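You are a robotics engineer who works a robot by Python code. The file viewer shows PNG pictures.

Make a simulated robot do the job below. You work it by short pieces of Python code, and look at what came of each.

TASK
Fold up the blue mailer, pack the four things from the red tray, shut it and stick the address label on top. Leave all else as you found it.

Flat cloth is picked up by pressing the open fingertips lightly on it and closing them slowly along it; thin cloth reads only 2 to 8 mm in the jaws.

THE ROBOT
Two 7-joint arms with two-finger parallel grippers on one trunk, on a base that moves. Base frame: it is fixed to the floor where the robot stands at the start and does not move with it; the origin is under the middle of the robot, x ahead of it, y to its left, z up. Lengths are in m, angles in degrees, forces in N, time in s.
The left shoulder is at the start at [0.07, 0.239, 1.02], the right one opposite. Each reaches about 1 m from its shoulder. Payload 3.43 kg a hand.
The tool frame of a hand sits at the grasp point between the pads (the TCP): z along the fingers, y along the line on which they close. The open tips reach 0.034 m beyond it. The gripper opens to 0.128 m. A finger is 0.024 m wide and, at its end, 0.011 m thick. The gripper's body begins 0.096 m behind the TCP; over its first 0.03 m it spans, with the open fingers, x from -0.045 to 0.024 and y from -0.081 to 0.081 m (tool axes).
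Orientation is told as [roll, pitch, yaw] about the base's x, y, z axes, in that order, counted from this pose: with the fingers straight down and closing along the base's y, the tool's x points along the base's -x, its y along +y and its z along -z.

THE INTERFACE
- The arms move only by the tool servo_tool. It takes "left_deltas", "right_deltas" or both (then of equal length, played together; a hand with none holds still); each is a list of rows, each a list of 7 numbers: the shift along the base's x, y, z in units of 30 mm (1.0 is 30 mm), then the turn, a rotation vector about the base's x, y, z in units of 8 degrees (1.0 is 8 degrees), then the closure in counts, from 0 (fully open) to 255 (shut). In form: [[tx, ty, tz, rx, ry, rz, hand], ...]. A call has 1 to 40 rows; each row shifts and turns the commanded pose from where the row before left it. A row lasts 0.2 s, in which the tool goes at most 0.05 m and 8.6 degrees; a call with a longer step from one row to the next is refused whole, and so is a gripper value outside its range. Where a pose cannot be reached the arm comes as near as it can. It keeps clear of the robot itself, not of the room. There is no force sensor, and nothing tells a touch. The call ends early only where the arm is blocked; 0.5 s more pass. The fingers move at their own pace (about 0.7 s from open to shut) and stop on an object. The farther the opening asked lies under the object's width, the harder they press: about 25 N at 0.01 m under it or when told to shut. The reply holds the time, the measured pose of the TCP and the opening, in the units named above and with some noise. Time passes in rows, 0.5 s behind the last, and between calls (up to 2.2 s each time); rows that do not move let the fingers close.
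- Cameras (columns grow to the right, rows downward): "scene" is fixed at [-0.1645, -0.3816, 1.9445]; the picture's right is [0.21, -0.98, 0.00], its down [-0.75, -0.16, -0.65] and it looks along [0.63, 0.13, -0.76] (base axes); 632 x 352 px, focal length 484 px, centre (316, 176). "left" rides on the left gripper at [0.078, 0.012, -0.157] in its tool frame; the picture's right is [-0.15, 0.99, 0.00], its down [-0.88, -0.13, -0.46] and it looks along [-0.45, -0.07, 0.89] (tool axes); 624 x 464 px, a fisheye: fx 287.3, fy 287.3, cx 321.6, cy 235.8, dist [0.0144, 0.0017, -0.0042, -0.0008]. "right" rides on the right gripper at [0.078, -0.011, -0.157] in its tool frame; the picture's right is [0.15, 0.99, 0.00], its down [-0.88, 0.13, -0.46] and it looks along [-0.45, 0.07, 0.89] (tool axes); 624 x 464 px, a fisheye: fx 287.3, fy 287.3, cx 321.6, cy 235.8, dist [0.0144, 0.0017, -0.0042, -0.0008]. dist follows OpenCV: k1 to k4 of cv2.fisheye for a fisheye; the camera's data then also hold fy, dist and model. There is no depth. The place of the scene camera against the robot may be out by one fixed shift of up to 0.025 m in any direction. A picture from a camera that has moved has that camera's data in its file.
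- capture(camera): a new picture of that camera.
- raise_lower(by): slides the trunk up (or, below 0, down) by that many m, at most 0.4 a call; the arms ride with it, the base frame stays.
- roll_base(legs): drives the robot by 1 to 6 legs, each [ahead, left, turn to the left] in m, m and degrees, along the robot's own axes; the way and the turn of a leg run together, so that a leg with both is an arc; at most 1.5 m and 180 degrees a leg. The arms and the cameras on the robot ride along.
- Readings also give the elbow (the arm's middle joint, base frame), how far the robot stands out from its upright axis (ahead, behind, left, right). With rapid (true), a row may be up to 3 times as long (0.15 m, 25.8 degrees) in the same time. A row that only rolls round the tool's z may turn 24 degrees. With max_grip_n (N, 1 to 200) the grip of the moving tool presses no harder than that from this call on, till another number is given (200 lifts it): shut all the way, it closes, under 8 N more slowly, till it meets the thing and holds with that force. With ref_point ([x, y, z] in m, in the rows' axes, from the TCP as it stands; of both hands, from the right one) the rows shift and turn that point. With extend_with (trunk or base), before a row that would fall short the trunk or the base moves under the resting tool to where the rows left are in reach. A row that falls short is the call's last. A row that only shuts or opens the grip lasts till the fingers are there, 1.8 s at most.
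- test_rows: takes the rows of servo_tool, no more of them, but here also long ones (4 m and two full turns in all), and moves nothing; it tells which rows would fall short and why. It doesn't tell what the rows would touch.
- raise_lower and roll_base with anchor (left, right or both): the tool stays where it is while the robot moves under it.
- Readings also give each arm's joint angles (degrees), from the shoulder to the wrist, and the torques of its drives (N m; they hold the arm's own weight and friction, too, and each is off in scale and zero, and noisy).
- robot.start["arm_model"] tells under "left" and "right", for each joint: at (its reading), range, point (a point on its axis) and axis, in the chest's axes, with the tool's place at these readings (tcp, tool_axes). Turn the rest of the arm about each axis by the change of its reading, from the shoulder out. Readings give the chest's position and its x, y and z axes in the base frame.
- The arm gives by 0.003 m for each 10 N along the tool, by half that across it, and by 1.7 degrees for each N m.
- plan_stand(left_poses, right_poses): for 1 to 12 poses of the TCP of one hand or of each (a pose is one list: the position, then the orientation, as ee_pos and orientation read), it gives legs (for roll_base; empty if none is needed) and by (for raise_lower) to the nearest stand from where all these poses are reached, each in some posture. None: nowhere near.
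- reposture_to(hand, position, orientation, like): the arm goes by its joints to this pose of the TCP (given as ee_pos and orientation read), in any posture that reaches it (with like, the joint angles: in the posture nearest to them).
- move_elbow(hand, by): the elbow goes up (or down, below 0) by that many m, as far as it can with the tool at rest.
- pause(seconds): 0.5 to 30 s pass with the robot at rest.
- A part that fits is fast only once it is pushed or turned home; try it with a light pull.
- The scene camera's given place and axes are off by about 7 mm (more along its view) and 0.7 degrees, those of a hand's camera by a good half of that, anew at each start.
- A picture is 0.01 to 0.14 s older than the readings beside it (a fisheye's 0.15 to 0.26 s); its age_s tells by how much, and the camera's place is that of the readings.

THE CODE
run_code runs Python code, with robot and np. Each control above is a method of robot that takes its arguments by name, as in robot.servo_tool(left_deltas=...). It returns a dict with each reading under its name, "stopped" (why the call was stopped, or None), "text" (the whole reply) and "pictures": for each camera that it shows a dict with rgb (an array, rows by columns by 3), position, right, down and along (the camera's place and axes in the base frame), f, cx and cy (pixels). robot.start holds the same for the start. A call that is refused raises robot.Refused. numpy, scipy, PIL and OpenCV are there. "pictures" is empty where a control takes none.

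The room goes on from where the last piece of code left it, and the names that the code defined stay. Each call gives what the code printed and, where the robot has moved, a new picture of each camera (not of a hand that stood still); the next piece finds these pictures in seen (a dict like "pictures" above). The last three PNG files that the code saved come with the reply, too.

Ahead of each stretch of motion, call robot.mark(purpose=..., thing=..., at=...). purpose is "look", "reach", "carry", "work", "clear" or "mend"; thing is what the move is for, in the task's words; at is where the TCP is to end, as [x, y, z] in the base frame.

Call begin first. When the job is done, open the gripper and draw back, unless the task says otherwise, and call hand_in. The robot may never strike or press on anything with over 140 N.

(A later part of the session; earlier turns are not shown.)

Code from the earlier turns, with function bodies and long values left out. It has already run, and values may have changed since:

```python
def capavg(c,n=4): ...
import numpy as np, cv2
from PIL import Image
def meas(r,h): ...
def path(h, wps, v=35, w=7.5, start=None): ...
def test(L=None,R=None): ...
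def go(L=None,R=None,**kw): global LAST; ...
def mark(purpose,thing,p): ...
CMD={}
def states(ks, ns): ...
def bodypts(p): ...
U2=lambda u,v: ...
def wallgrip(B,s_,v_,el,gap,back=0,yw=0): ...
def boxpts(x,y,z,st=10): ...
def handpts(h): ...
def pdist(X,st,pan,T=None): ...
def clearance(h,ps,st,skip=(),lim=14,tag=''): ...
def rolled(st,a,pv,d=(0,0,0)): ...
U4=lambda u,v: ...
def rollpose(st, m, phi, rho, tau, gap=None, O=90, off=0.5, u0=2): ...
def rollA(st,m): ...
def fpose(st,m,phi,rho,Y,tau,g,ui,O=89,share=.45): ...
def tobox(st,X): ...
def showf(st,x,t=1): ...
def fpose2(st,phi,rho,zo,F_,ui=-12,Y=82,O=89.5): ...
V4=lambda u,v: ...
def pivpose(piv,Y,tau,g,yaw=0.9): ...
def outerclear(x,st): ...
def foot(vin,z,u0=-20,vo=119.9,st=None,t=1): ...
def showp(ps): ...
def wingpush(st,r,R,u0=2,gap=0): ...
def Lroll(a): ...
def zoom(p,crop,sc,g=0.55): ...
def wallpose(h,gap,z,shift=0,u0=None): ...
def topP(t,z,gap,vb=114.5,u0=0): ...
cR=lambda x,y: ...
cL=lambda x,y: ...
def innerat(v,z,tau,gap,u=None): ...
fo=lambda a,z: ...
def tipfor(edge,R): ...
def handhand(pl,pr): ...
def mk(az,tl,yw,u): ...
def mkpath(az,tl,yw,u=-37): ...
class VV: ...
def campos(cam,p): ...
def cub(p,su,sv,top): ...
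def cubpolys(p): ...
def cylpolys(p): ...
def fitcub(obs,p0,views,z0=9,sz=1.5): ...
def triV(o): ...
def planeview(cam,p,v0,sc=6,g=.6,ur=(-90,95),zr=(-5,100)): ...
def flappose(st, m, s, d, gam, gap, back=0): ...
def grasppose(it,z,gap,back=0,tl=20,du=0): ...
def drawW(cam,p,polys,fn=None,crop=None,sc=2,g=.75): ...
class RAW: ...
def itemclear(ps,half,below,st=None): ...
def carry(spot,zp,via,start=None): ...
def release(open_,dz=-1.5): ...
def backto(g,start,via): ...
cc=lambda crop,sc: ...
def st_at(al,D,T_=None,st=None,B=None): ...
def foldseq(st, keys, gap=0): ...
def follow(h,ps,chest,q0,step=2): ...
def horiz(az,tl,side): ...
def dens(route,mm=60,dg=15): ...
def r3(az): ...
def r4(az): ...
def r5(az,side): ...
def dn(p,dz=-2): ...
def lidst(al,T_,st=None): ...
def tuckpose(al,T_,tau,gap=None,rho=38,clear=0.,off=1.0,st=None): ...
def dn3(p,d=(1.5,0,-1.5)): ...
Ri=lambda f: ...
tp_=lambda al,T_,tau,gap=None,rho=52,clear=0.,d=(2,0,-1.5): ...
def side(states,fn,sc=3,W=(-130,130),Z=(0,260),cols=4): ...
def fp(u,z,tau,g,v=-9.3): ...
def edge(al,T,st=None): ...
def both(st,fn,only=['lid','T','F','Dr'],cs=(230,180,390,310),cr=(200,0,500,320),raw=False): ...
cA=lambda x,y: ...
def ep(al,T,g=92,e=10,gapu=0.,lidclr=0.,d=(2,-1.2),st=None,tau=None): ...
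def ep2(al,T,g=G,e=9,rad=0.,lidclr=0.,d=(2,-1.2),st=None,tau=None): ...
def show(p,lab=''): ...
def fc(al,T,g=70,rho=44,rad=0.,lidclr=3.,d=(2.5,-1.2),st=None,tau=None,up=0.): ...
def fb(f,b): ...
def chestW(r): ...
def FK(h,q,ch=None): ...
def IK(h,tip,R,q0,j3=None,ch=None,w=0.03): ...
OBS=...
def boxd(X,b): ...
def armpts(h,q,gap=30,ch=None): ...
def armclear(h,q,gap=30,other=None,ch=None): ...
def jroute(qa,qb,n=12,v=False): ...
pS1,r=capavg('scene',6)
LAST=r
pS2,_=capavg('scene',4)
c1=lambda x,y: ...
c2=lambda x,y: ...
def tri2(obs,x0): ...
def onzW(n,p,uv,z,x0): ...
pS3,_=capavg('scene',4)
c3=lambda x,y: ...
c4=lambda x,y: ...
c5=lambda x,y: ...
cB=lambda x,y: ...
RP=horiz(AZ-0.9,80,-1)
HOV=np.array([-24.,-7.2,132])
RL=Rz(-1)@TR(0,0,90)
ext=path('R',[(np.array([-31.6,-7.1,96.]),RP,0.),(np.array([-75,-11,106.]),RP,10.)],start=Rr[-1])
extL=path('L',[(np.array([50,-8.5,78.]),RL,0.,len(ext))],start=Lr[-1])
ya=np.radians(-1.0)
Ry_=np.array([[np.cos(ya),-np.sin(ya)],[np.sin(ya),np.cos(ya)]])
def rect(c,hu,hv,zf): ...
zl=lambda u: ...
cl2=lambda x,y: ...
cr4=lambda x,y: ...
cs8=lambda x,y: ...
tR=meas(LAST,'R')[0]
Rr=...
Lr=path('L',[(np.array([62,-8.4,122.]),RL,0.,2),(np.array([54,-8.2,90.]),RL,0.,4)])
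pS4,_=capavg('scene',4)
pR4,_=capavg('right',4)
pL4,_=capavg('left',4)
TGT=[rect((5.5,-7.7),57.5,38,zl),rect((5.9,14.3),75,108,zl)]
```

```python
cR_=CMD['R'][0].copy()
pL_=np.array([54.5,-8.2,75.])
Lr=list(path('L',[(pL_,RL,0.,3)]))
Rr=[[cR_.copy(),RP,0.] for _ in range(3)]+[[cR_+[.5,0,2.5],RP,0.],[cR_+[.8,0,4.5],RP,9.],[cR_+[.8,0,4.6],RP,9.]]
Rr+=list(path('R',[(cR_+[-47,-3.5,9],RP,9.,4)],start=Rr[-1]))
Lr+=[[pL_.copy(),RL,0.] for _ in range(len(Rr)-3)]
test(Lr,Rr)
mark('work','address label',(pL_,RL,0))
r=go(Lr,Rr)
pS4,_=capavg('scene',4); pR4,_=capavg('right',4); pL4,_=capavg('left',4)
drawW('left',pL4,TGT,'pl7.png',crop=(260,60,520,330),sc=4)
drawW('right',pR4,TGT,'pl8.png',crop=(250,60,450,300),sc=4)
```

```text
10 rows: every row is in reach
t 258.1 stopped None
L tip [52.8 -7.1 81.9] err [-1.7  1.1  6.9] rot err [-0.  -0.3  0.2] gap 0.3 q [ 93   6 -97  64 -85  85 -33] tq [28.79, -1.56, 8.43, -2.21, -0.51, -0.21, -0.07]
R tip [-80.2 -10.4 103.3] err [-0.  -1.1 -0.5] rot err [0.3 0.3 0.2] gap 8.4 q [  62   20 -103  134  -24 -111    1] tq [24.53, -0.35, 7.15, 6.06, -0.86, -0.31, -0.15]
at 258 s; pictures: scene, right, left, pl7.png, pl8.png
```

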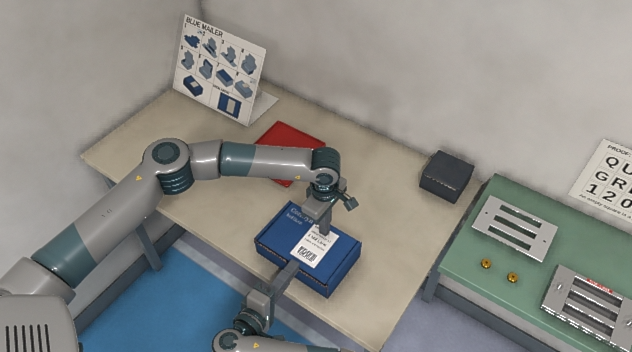

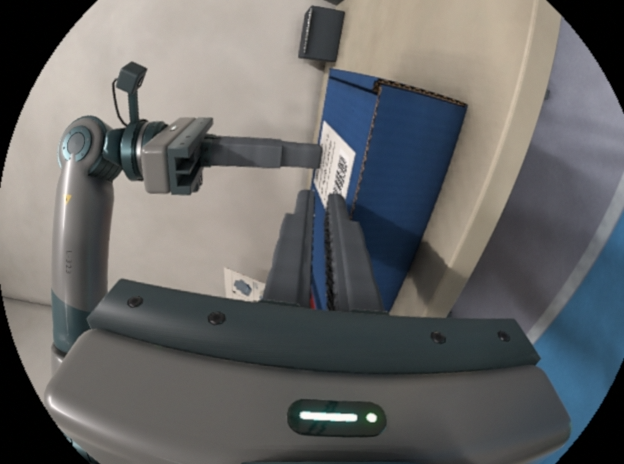

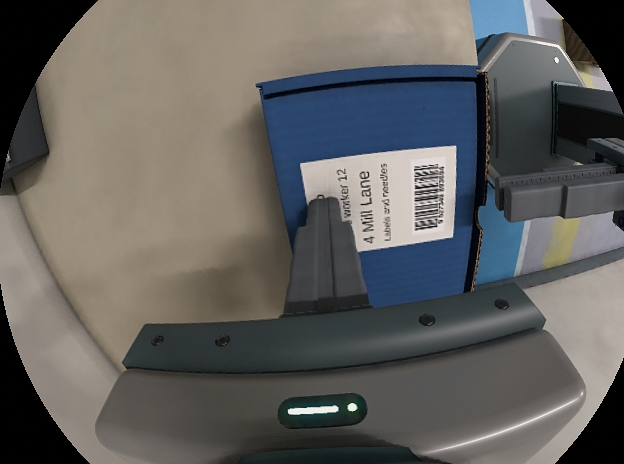

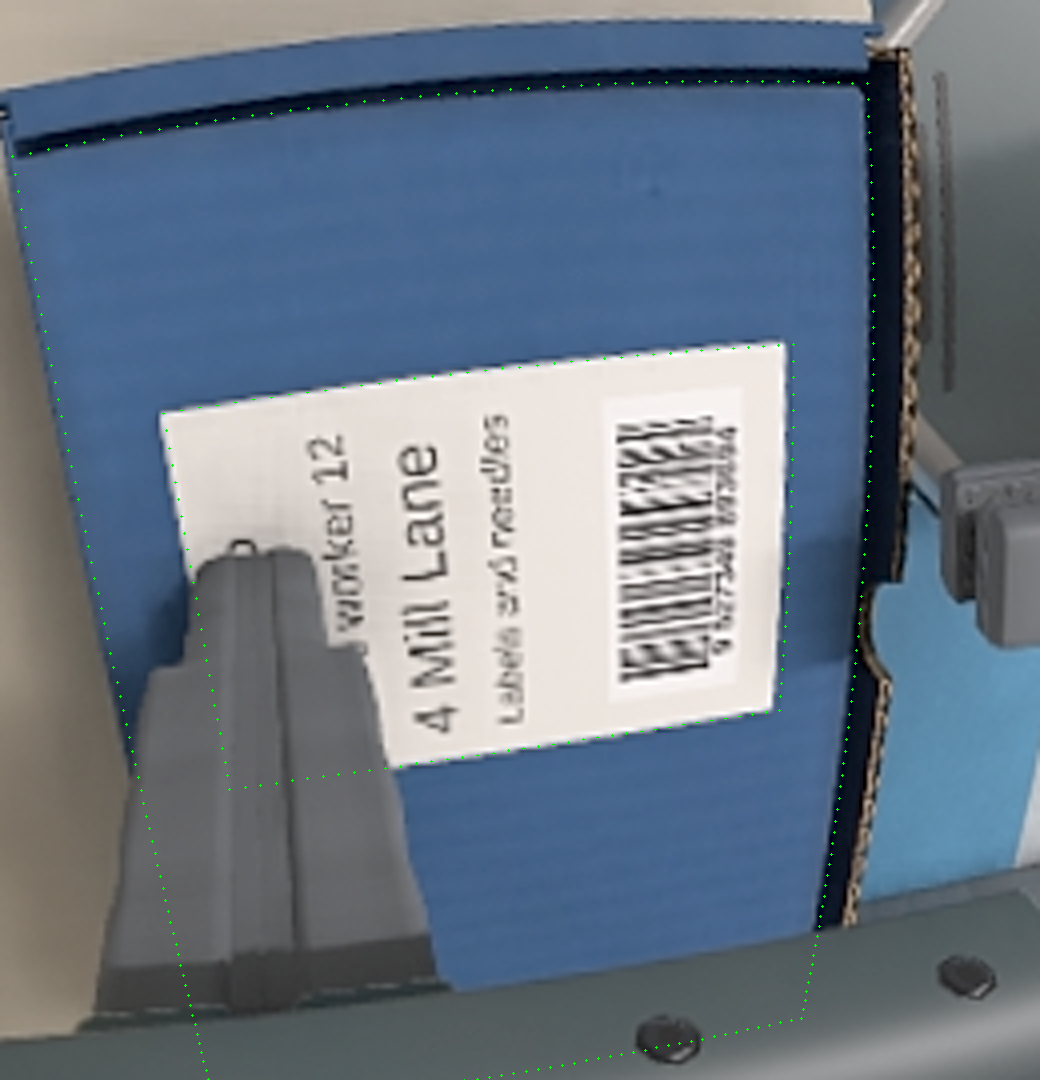

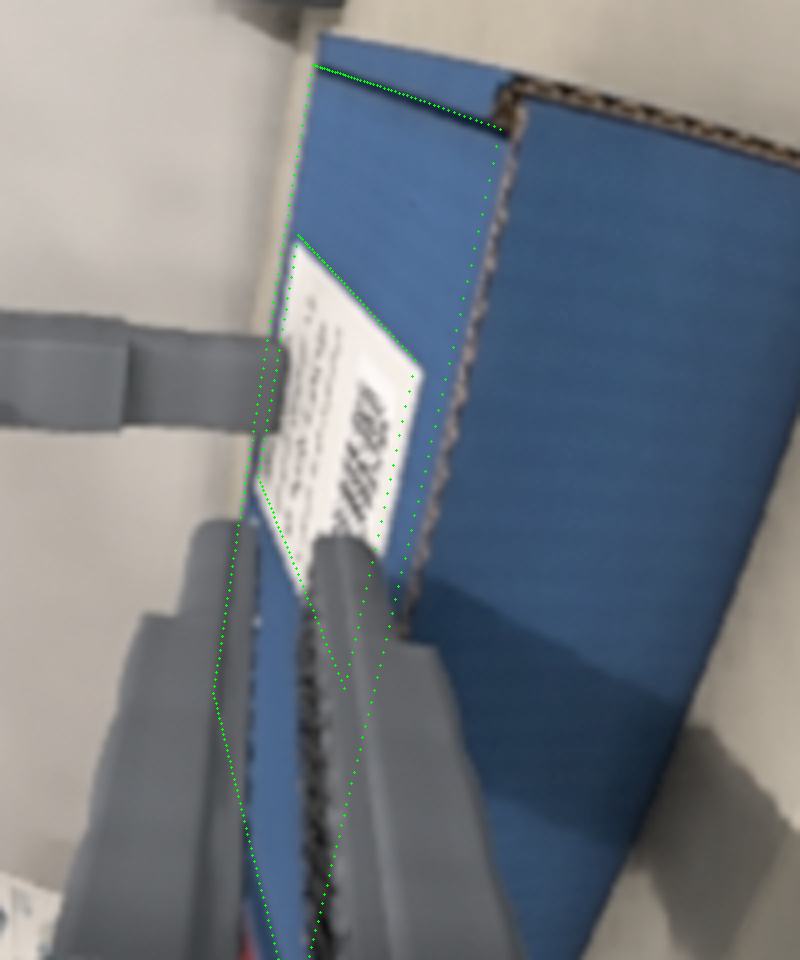

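```python
c7=lambda x,y:((x+.5)/4-.5+260,(y+.5)/4-.5+60)
print('front wall top outer',[onzW('left',pL4,c7(*uv),80,(-75,0)) for uv in[(909,60),(921,300),(906,560),(890,690)]])
print('label',[onzW('left',pL4,c7(*uv),z,(0,0)) for uv,z in[((161,412),80.7),((785,342),78.4),((771,710),78.4)]])
print('lid',[onzW('left',pL4,c7(*uv),z,(0,0)) for uv,z in[((18,158),81),((862,86),78)]])
cR_=CMD['R'][0].copy()
Rr=list(path('R',[(np.array([-86,-11,84.]),RP,9.,2),(np.array([-82,-11,60.]),RP,9.,2)]))
Lr=[[pL_.copy(),RL,0.] for _ in range(4)]
Lw=list(path('L',[(np.array([-48,-6.4,72.8]),RL,0.,8)]))
Lr+=Lw; Rr+=[[Rr[-1][0].copy(),RP,9.] for _ in Lw]
test(Lr,Rr)
CH=chestW(LAST); q=np.array(LAST['right_joint angles']); ql=np.array(LAST['left_joint angles'])
ql,e1=IK('left',Lr[-1][0],RL,ql,j3=-97); q,e=IK('right',Rr[-1][0],RP,q,j3=-100)
print(q.round(),e,ql.round(),armclear('right',q,9,armpts('left',ql,0)),handhand([Lr[-1]],[Rr[-1]]))
```

```text
front wall top outer [array([-79.3, -96.8]), array([-79.8, -51.9]), array([-78.3,   0.5]), array([-77.2,  29.9])]
label [array([ 62.7, -46.9]), array([-51. , -45.2]), array([-49.4,  31. ])]
lid [array([ 78. , -94.5]), array([-69.9, -91.8])]
12 rows: every row is in reach
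[  53.   22. -100.  129.  -32. -104.   -1.] 0.004582646162301689 [ 94.  12. -97.  88. -86.  84. -16.] {'table': (107, 39), 'box': (169, 0), 'bench': (348, 356), 'disp': (586, 477), 'L': 20} [20]
at 258 s; pictures: scene
```

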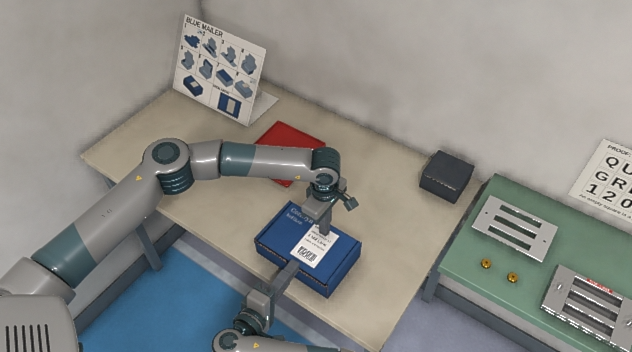

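```python
Rr=list(path('R',[(np.array([-86,-11,84.]),RP,9.,2),(np.array([-81.5,-11,60.]),RP,9.,2)]))
Lr=[[pL_.copy(),RL,0.] for _ in range(4)]
Lw=list(path('L',[(np.array([24,-7.7,74.3]),RL,0.,3)]))
Lr+=Lw; Rr+=[[Rr[-1][0].copy(),RP,9.] for _ in Lw]
mark('work','address label',Lr[-1])
r=go(Lr,Rr)
pS4,_=capavg('scene',4); pR4,_=capavg('right',4); pL4,_=capavg('left',4)
drawW('left',pL4,TGT,'pl9.png',crop=(230,60,490,330),sc=4)
drawW('right',pR4,TGT,'pl10.png',crop=(220,40,450,300),sc=4)
```

```text
t 259.9 stopped None
L tip [21.9 -7.3 79.4] err [-2.1  0.4  5.1] rot err [-0.  -0.6  0.1] gap 0.3 q [ 94   8 -97  74 -85  84 -27] tq [27.65, -1.6, 8.99, -1.32, 0.59, 0.53, -0.09]
R tip [-81.6 -11.3  58.7] err [-0.1 -0.3 -1.3] rot err [0.3 0.2 0.2] gap 8.4 q [  52   22  -99  129  -33 -104   -3] tq [24.69, 1.48, 7.37, 6.83, -0.75, -0.33, -0.08]
at 260 s; pictures: scene, right, left, pl9.png, pl10.png
```

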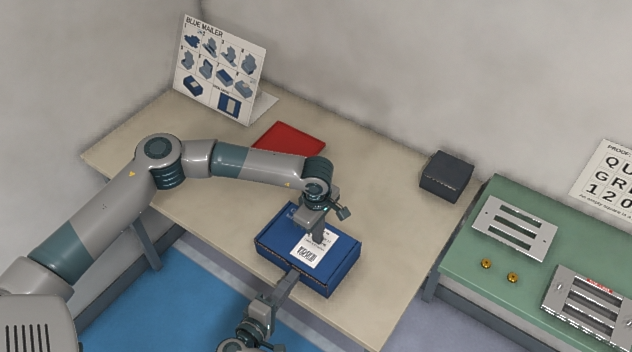

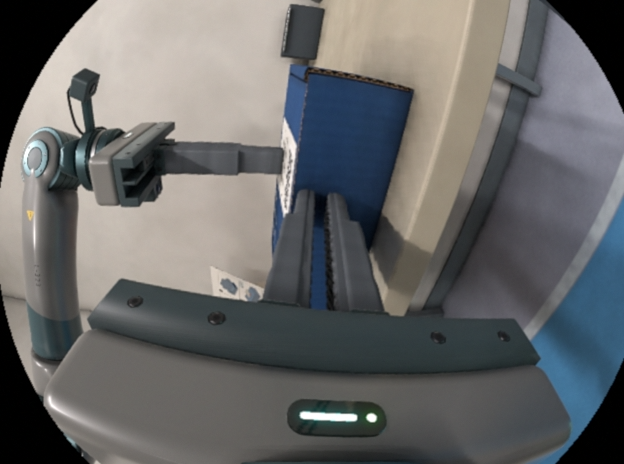

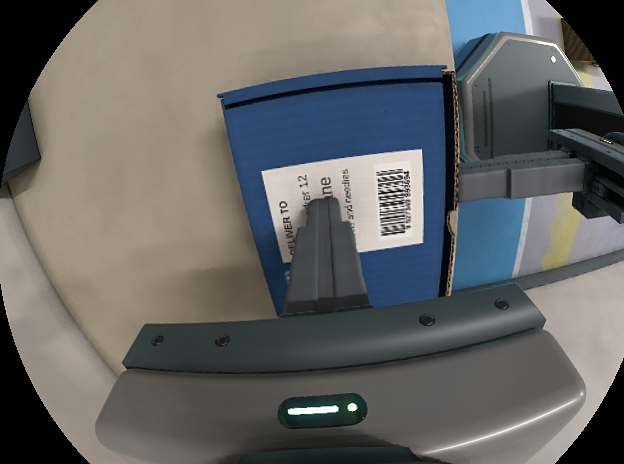

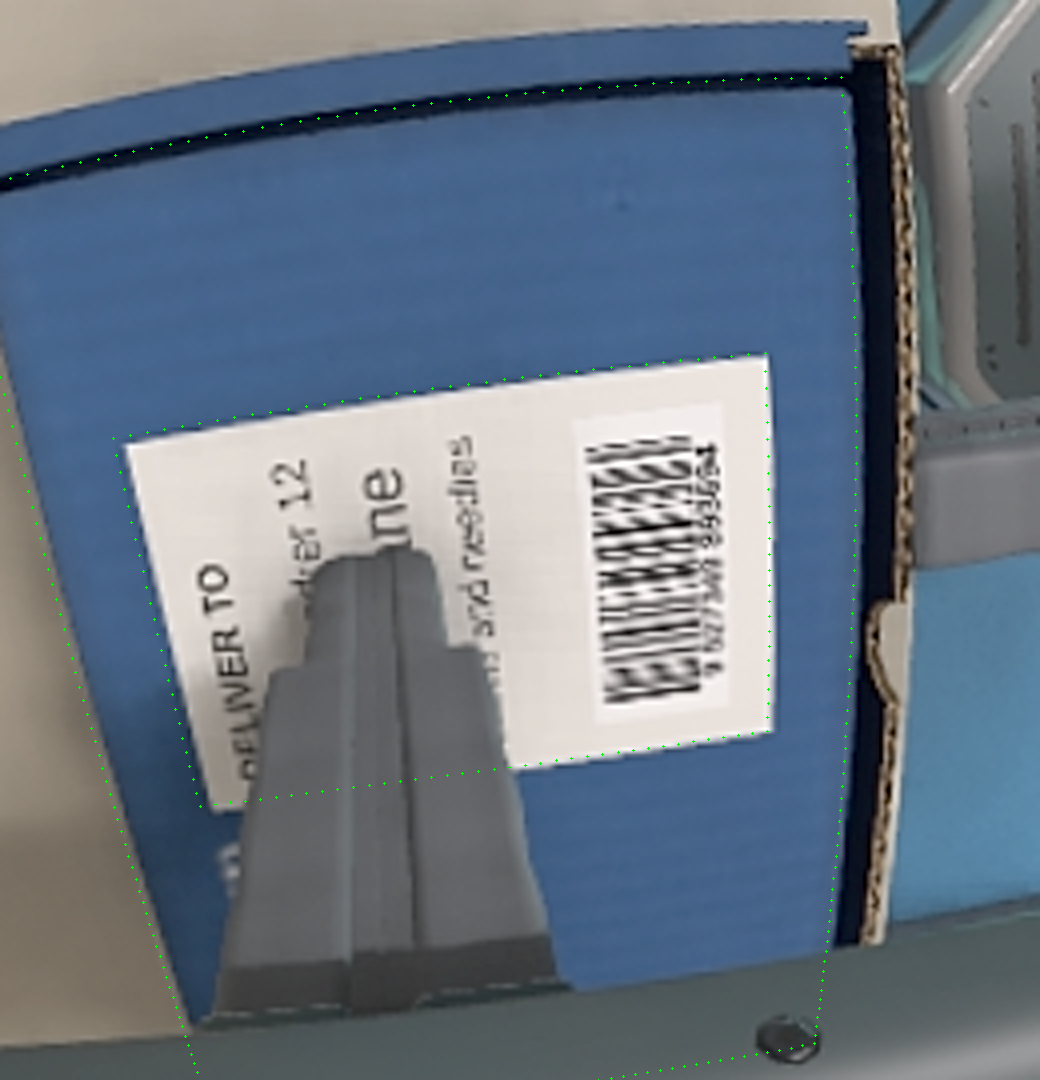

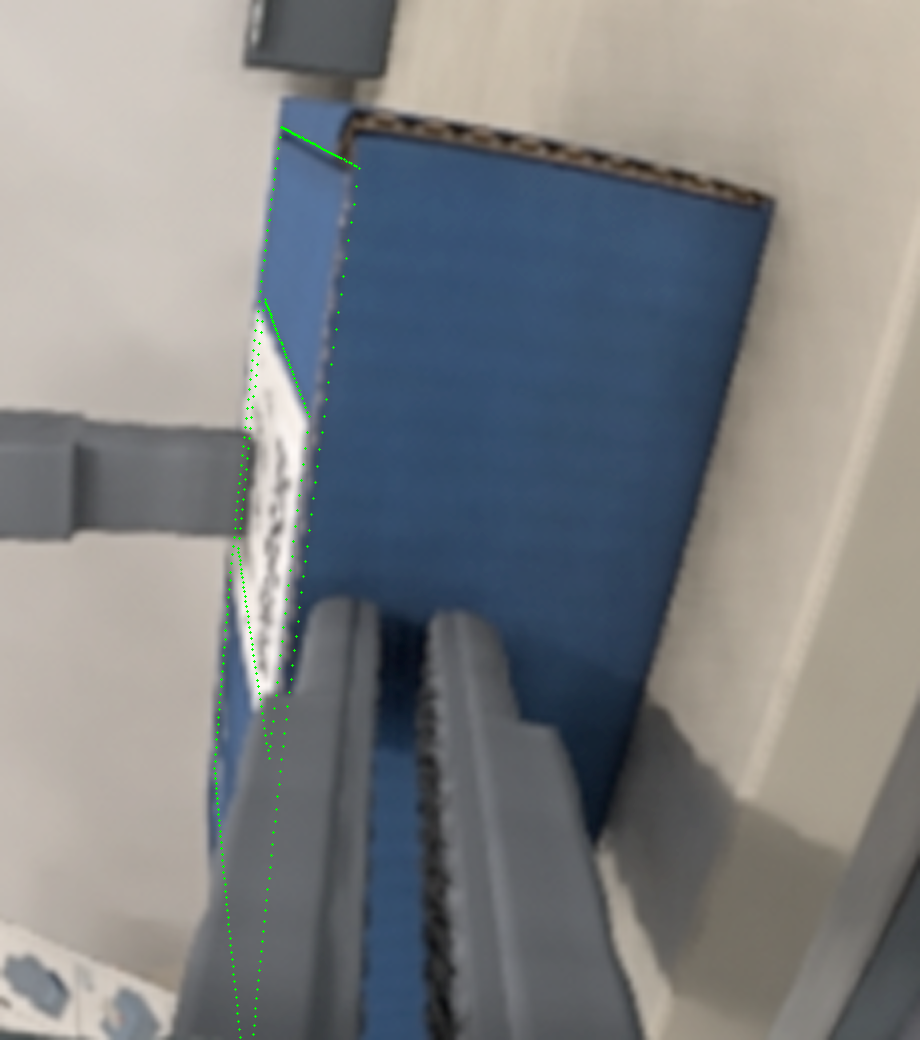

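```python
Lr=list(path('L',[(np.array([-41,-6.5,72.2]),RL,0.,6)]))
mark('work','address label',Lr[-1])
r=go(Lr,None)
pS4,_=capavg('scene',4); pR4,_=capavg('right',4); pL4,_=capavg('left',4)
drawW('left',pL4,TGT,'pl11.png',crop=(150,60,430,330),sc=4)
drawW('right',pR4,TGT,'pl12.png',crop=(220,40,450,300),sc=4)
```

```text
t 261.6 stopped None
L tip [-45.1  -7.   77.4] err [-4.1 -0.5  5.2] rot err [-0.  -0.9  0.1] gap 0.3 q [ 96  12 -98  89 -85  83 -15] tq [25.47, -2.26, 9.29, -0.92, 0.83, 0.31, -0.11]
R tip [-81.5 -11.7  59.2] err [-0.  -0.7 -0.8] rot err [0.2 0.1 0. ] gap 8.4 q [  52   22  -98  130  -32 -104   -3] tq [23.25, 0.33, 7.45, 5.92, -0.92, -0.07, -0.03]
at 262 s; pictures: scene, left, pl11.png, pl12.png
```

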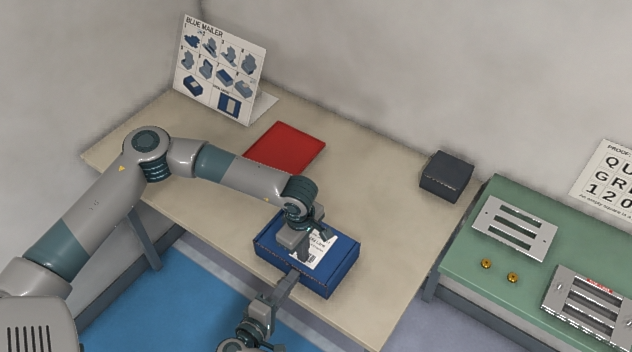

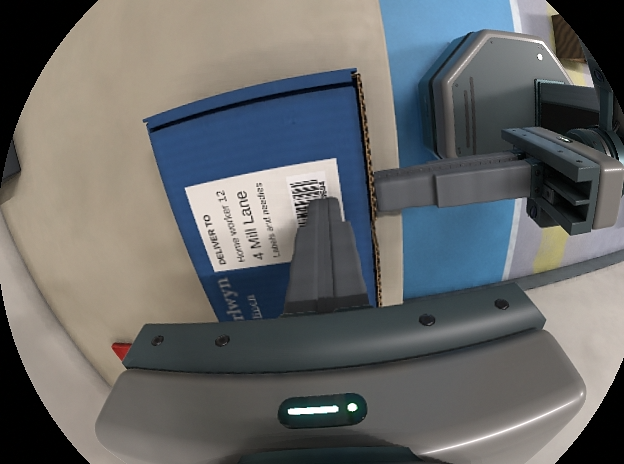

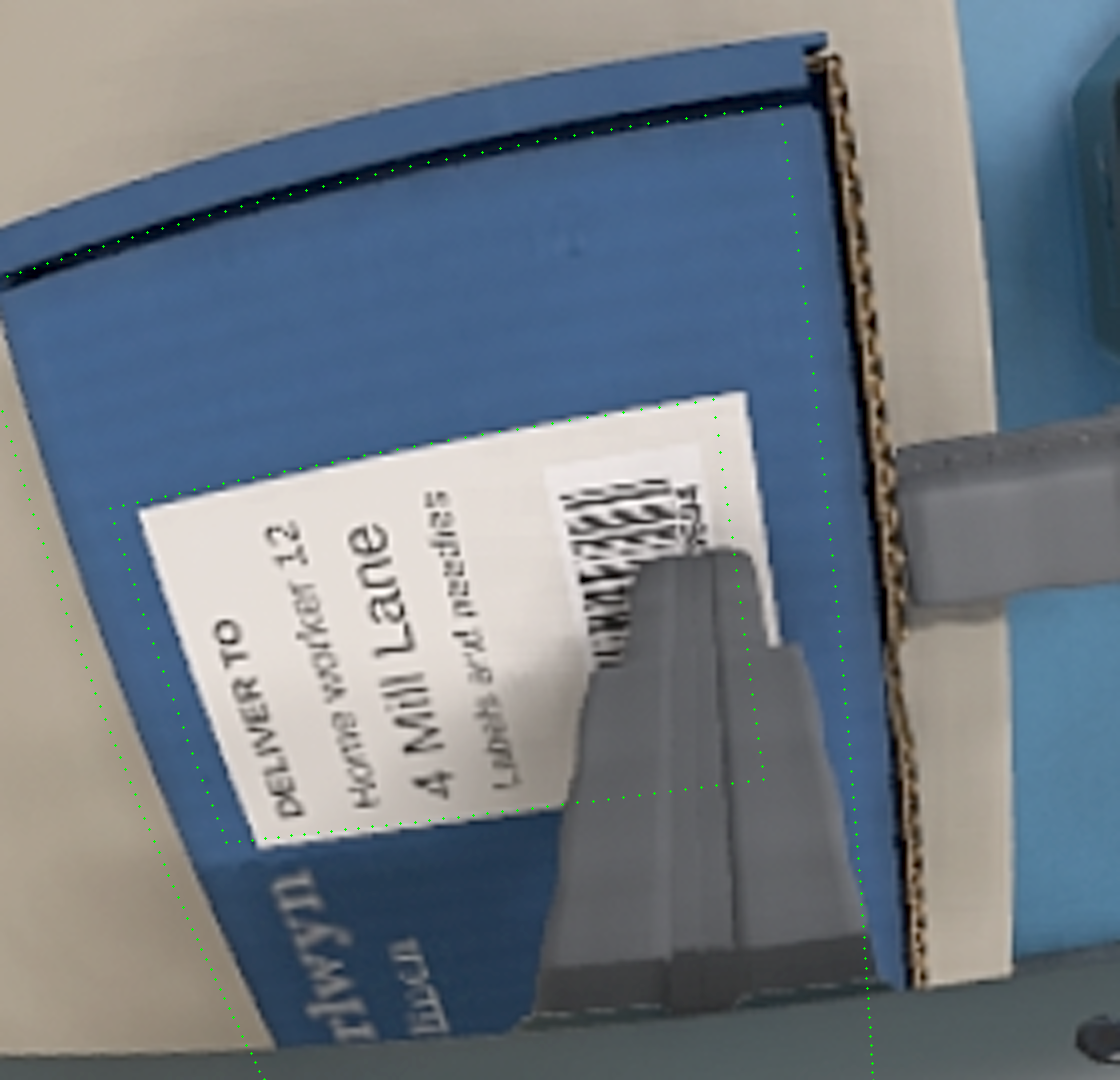

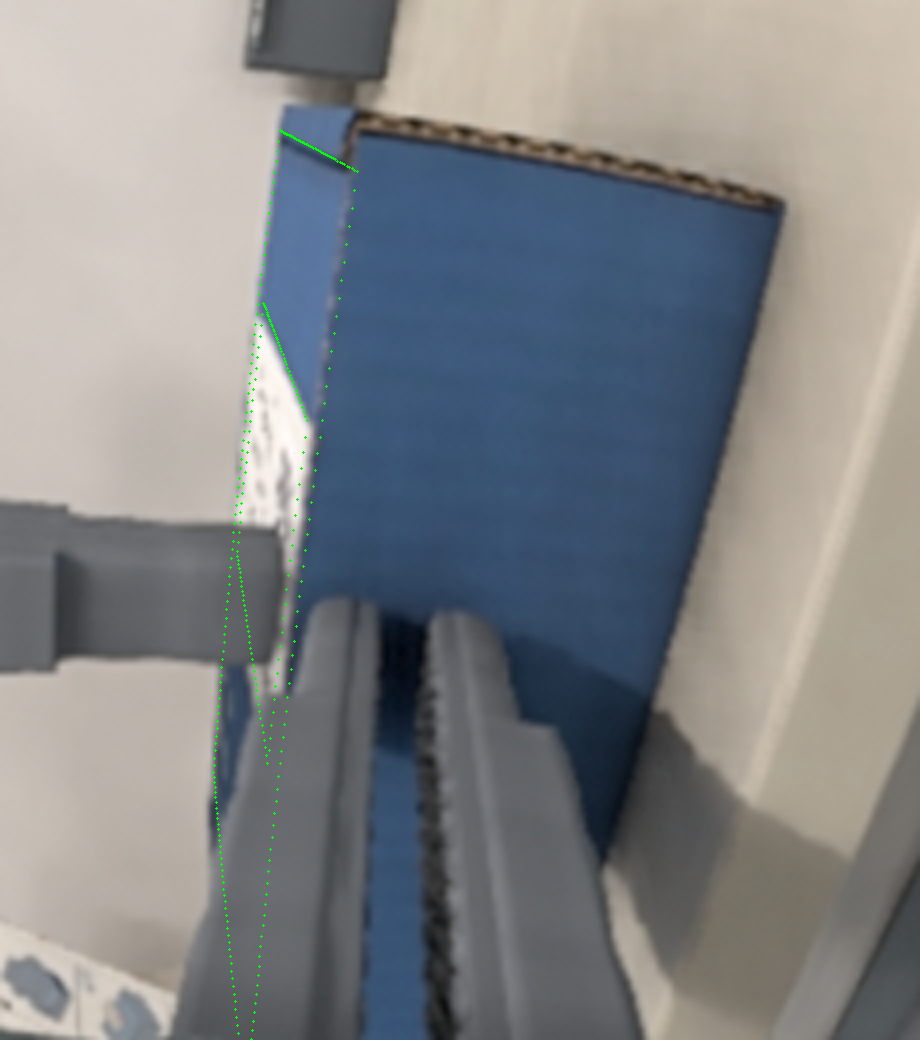

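```python
cL_=CMD['L'][0].copy(); cR_=CMD['R'][0].copy()
Lr=list(path('L',[(cL_+[0,0,30],RL,0.,2),(np.array([-15,25,165.]),RL,30.,3),(np.array([25,75,225.]),RL,110.,6)]))
Rr=list(path('R',[(cR_+[-9,-1,6],RP,9.,2),(np.array([-86,-38,125.]),RP,12.+12,3),(np.array([-50,-120,178.]),RP,60.,3),(np.array([12,-205,200.]),RP,110.,3)]))
print(len(Lr),len(Rr)); test(Lr,Rr)
CH=chestW(LAST); q=np.array(LAST['right_joint angles']); ql=np.array(LAST['left_joint angles'])
OBS['box']=((-81,80),(-106,137),(5,83))
for a,b in zip(Lr,Rr):
    ql,e1=IK('left',a[0],a[1],ql,j3=-97); q,e=IK('right',b[0],b[1],q,j3=-95)
    print(b[0].round(),round(b[2]),q.round(),round(e,1),a[0].round(),round(a[2]),armclear('right',q,b[2],armpts('left',ql,a[2])))
```

```text
11 11
11 rows: every row is in reach
[-88. -11.  62.] 9 [  49.   23.  -95.  130.  -34. -102.   -7.] 0.0 [-41.  -6.  86.] 0 {'table': (114, 41), 'box': (180, 3), 'bench': (366, 360), 'disp': (603, 482), 'L': 34}
[-90. -12.  66.] 9 [  49.   23.  -95.  131.  -34. -103.   -7.] 0.0 [-41.  -6. 102.] 0 {'table': (114, 45), 'box': (181, 5), 'bench': (365, 361), 'disp': (603, 485), 'L': 41}
[-90. -16.  79.] 14 [  51.   23.  -95.  133.  -33. -105.   -7.] 0.0 [-36.  -0. 123.] 10 {'table': (114, 56), 'box': (178, 7), 'bench': (358, 358), 'disp': (597, 483), 'L': 44}
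[-88. -26. 103.] 19 [  54.   24.  -95.  136.  -30. -107.   -7.] 0.0 [-25.  13. 146.] 20 {'table': (116, 77), 'box': (176, 9), 'bench': (347, 353), 'disp': (586, 481), 'L': 49}
[-86. -38. 125.] 24 [  58.   25.  -95.  139.  -26. -109.   -7.] 0.0 [-15.  25. 165.] 30 {'table': (123, 97), 'box': (179, 21), 'bench': (339, 345), 'disp': (579, 479), 'L': 62}
[-79. -59. 145.] 36 [  61.   28.  -95.  141.  -22. -108.   -5.] 0.0 [ -7.  34. 179.] 43 {'table': (139, 111), 'box': (191, 33), 'bench': (339, 329), 'disp': (578, 473), 'L': 79}
[-65. -89. 164.] 48 [  66.   34.  -95.  143.  -18. -105.   -3.] 0.0 [ -0.  43. 192.] 57 {'table': (164, 124), 'box': (207, 46), 'bench': (351, 302), 'disp': (584, 461), 'L': 111}
[ -50. -120.  178.] 60 [  69.   40.  -95.  144.  -14. -100.   -0.] 0.0 [  7.  52. 204.] 70 {'table': (196, 132), 'box': (217, 55), 'bench': (368, 275), 'disp': (597, 447), 'L': 148}
[ -33. -148.  188.] 77 [ 72.  45. -95. 143. -12. -94.   1.] 0.0 [ 13.  60. 213.] 83 {'table': (223, 134), 'box': (216, 64), 'bench': (381, 248), 'disp': (613, 432), 'L': 183}
[ -12. -176.  196.] 93 [ 75.  50. -95. 141.  -9. -87.   2.] 0.0 [ 19.  68. 221.] 97 {'table': (231, 133), 'box': (213, 81), 'bench': (394, 218), 'disp': (625, 412), 'L': 194}
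[  12. -205.  200.] 110 [ 77.  54. -95. 137.  -8. -79.   3.] 0.0 [ 25.  75. 225.] 110 {'table': (222, 130), 'box': (211, 102), 'bench': (397, 186), 'disp': (606, 390), 'L': 206}
at 262 s; pictures: scene
```

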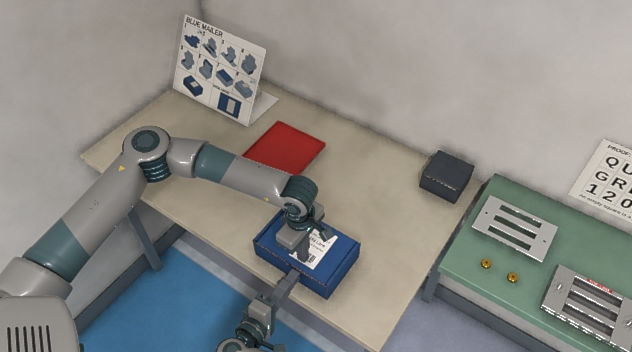

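```python
Rr=list(path('R',[(cR_+[-13.5,0,4],RP,9.,2),(np.array([-91,-24,120.]),RP,21.,3),(np.array([-42,-112,176.]),RP,60.,3),(np.array([18,-205,200.]),RP,110.,3)]))
test(Lr,Rr)
mark('clear','blue mailer',Rr[-1])
r=go(Lr,Rr)
pS5,_=capavg('scene',6); pR5,_=capavg('right',4); pL5,_=capavg('left',6)
drawW('left',pL5,[],'fin1.png',crop=(210,20,470,300),sc=4)
drawW('scene',pS5,[],'fin2.png',crop=(235,185,375,310),sc=8)
```

```text
11 rows: every row is in reach
t 265.1 stopped None
L tip [ 21.4  72.6 227.6] err [-3.6 -2.4  2.6] rot err [ 0.2 -0.5 -0. ] gap 109.9 q [106  17 -93  76 -77  95 -32] tq [29.52, -2.08, 10.4, -3.27, -0.3, -0.03, -0.08]
R tip [  18.7 -204.1  199.9] err [ 0.7  0.9 -0.1] rot err [ 0.1 -0.1 -0. ] gap 109.9 q [ 55  52 -67 137  -6 -77 -14] tq [21.96, 7.24, 8.34, 4.16, -0.76, -0.01, -0.16]
at 265 s; pictures: scene, right, left, fin1.png, fin2.png
```

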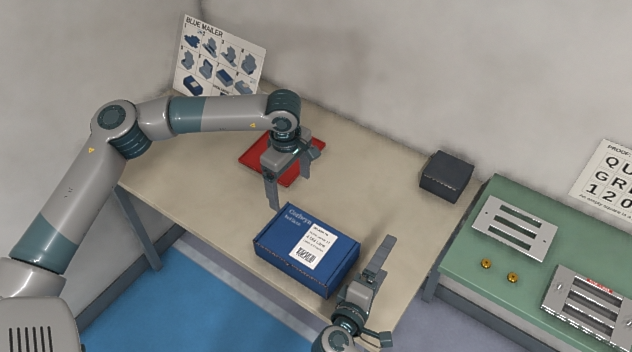

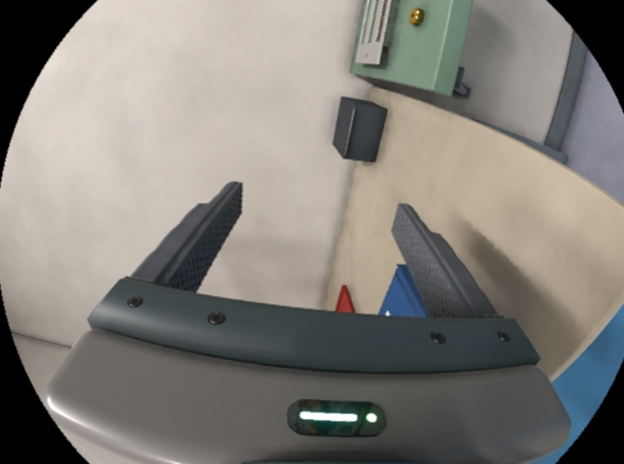

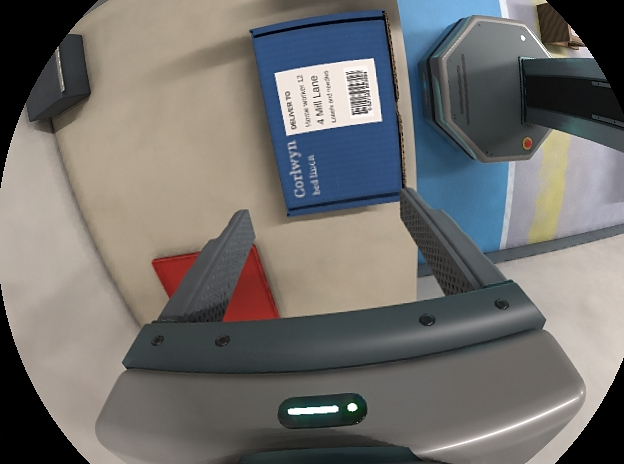

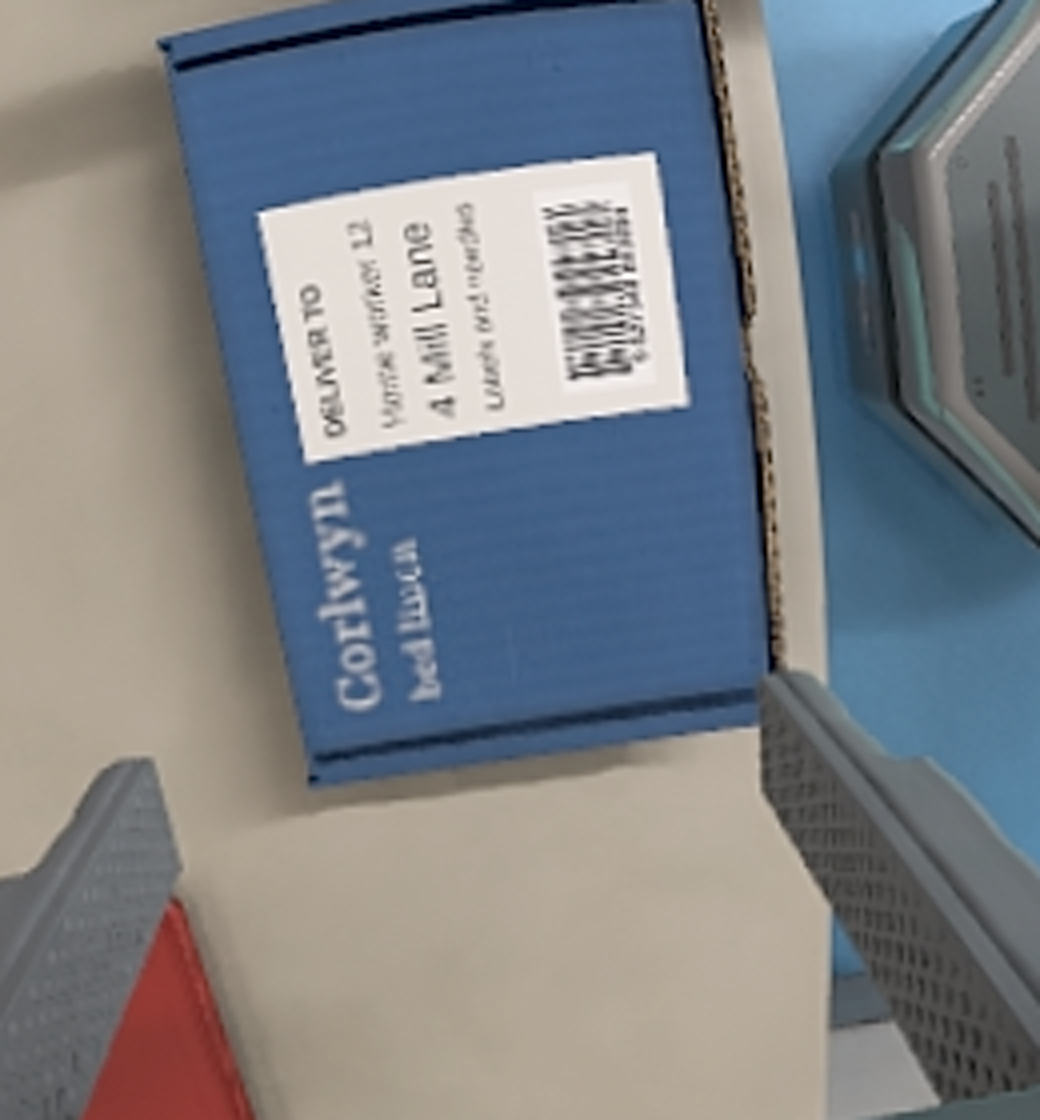

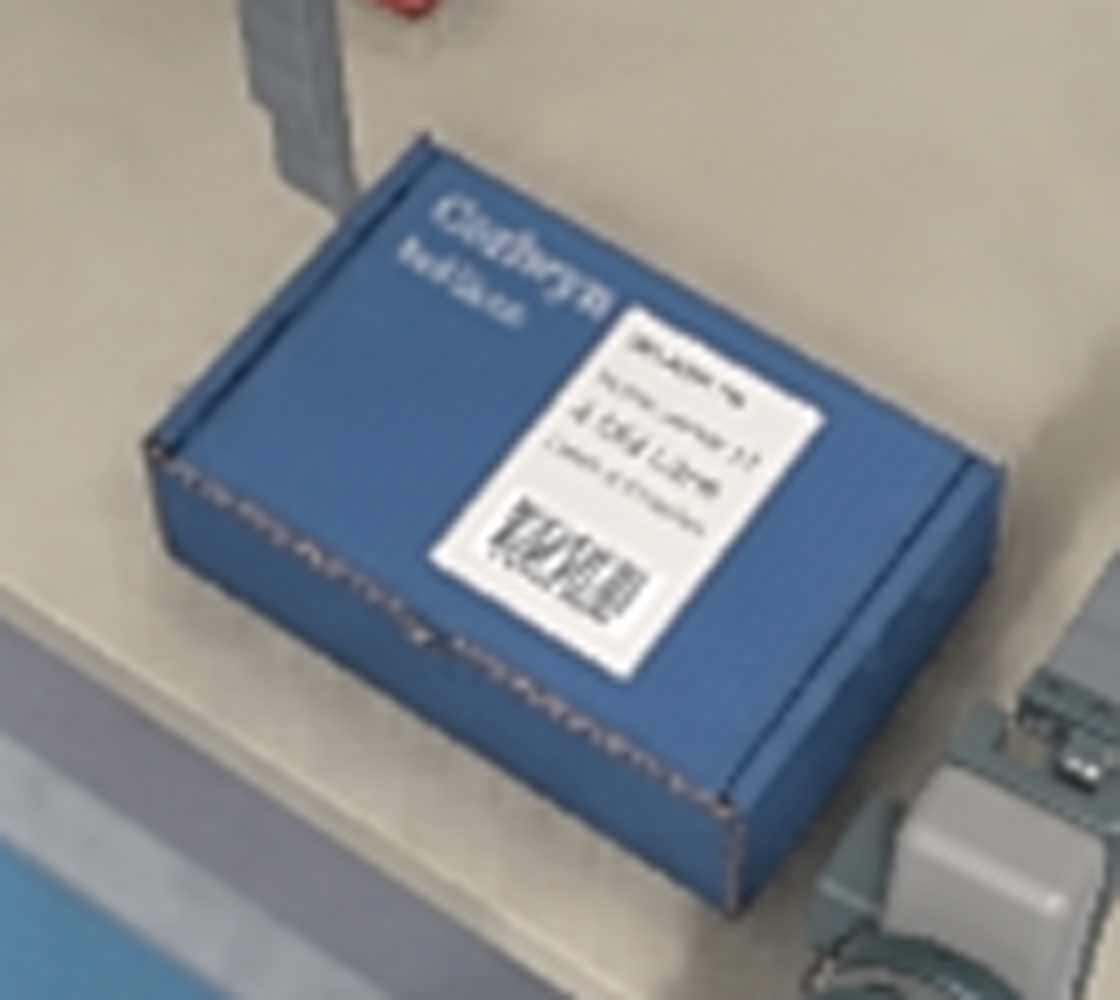

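```python
a=robot.start['pictures']['scene']['rgb']; b=pS5['rgb']
d=np.clip(np.abs(a.astype(int)-b.astype(int))*3,0,255).astype(np.uint8)
im=np.vstack([a,b,d]); Image.fromarray(cv2.resize(im,None,fx=1.8,fy=1.8,interpolation=cv2.INTER_CUBIC)).save('cmp.png')
```

```text
at 265 s; pictures: cmp.png
```

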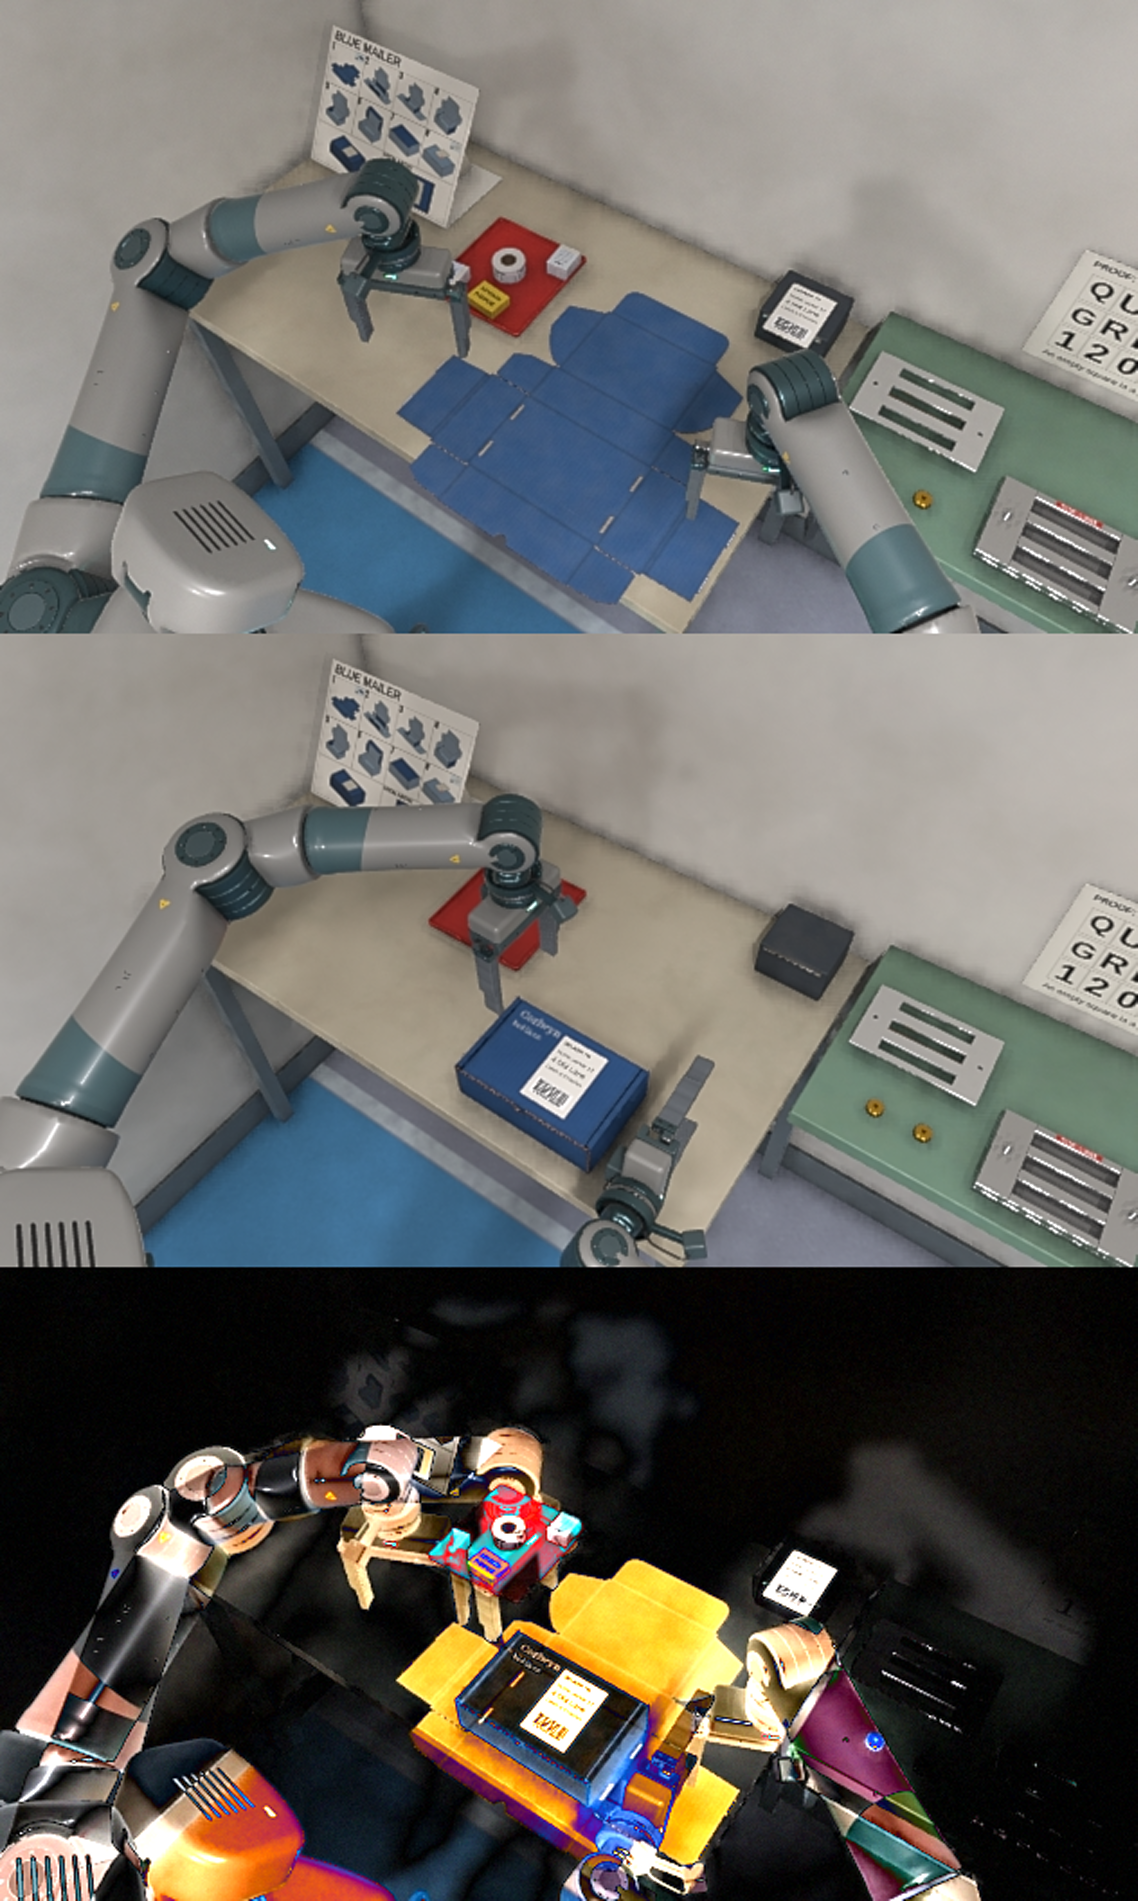

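Request:
hand_in()

```text
Handed in.
```

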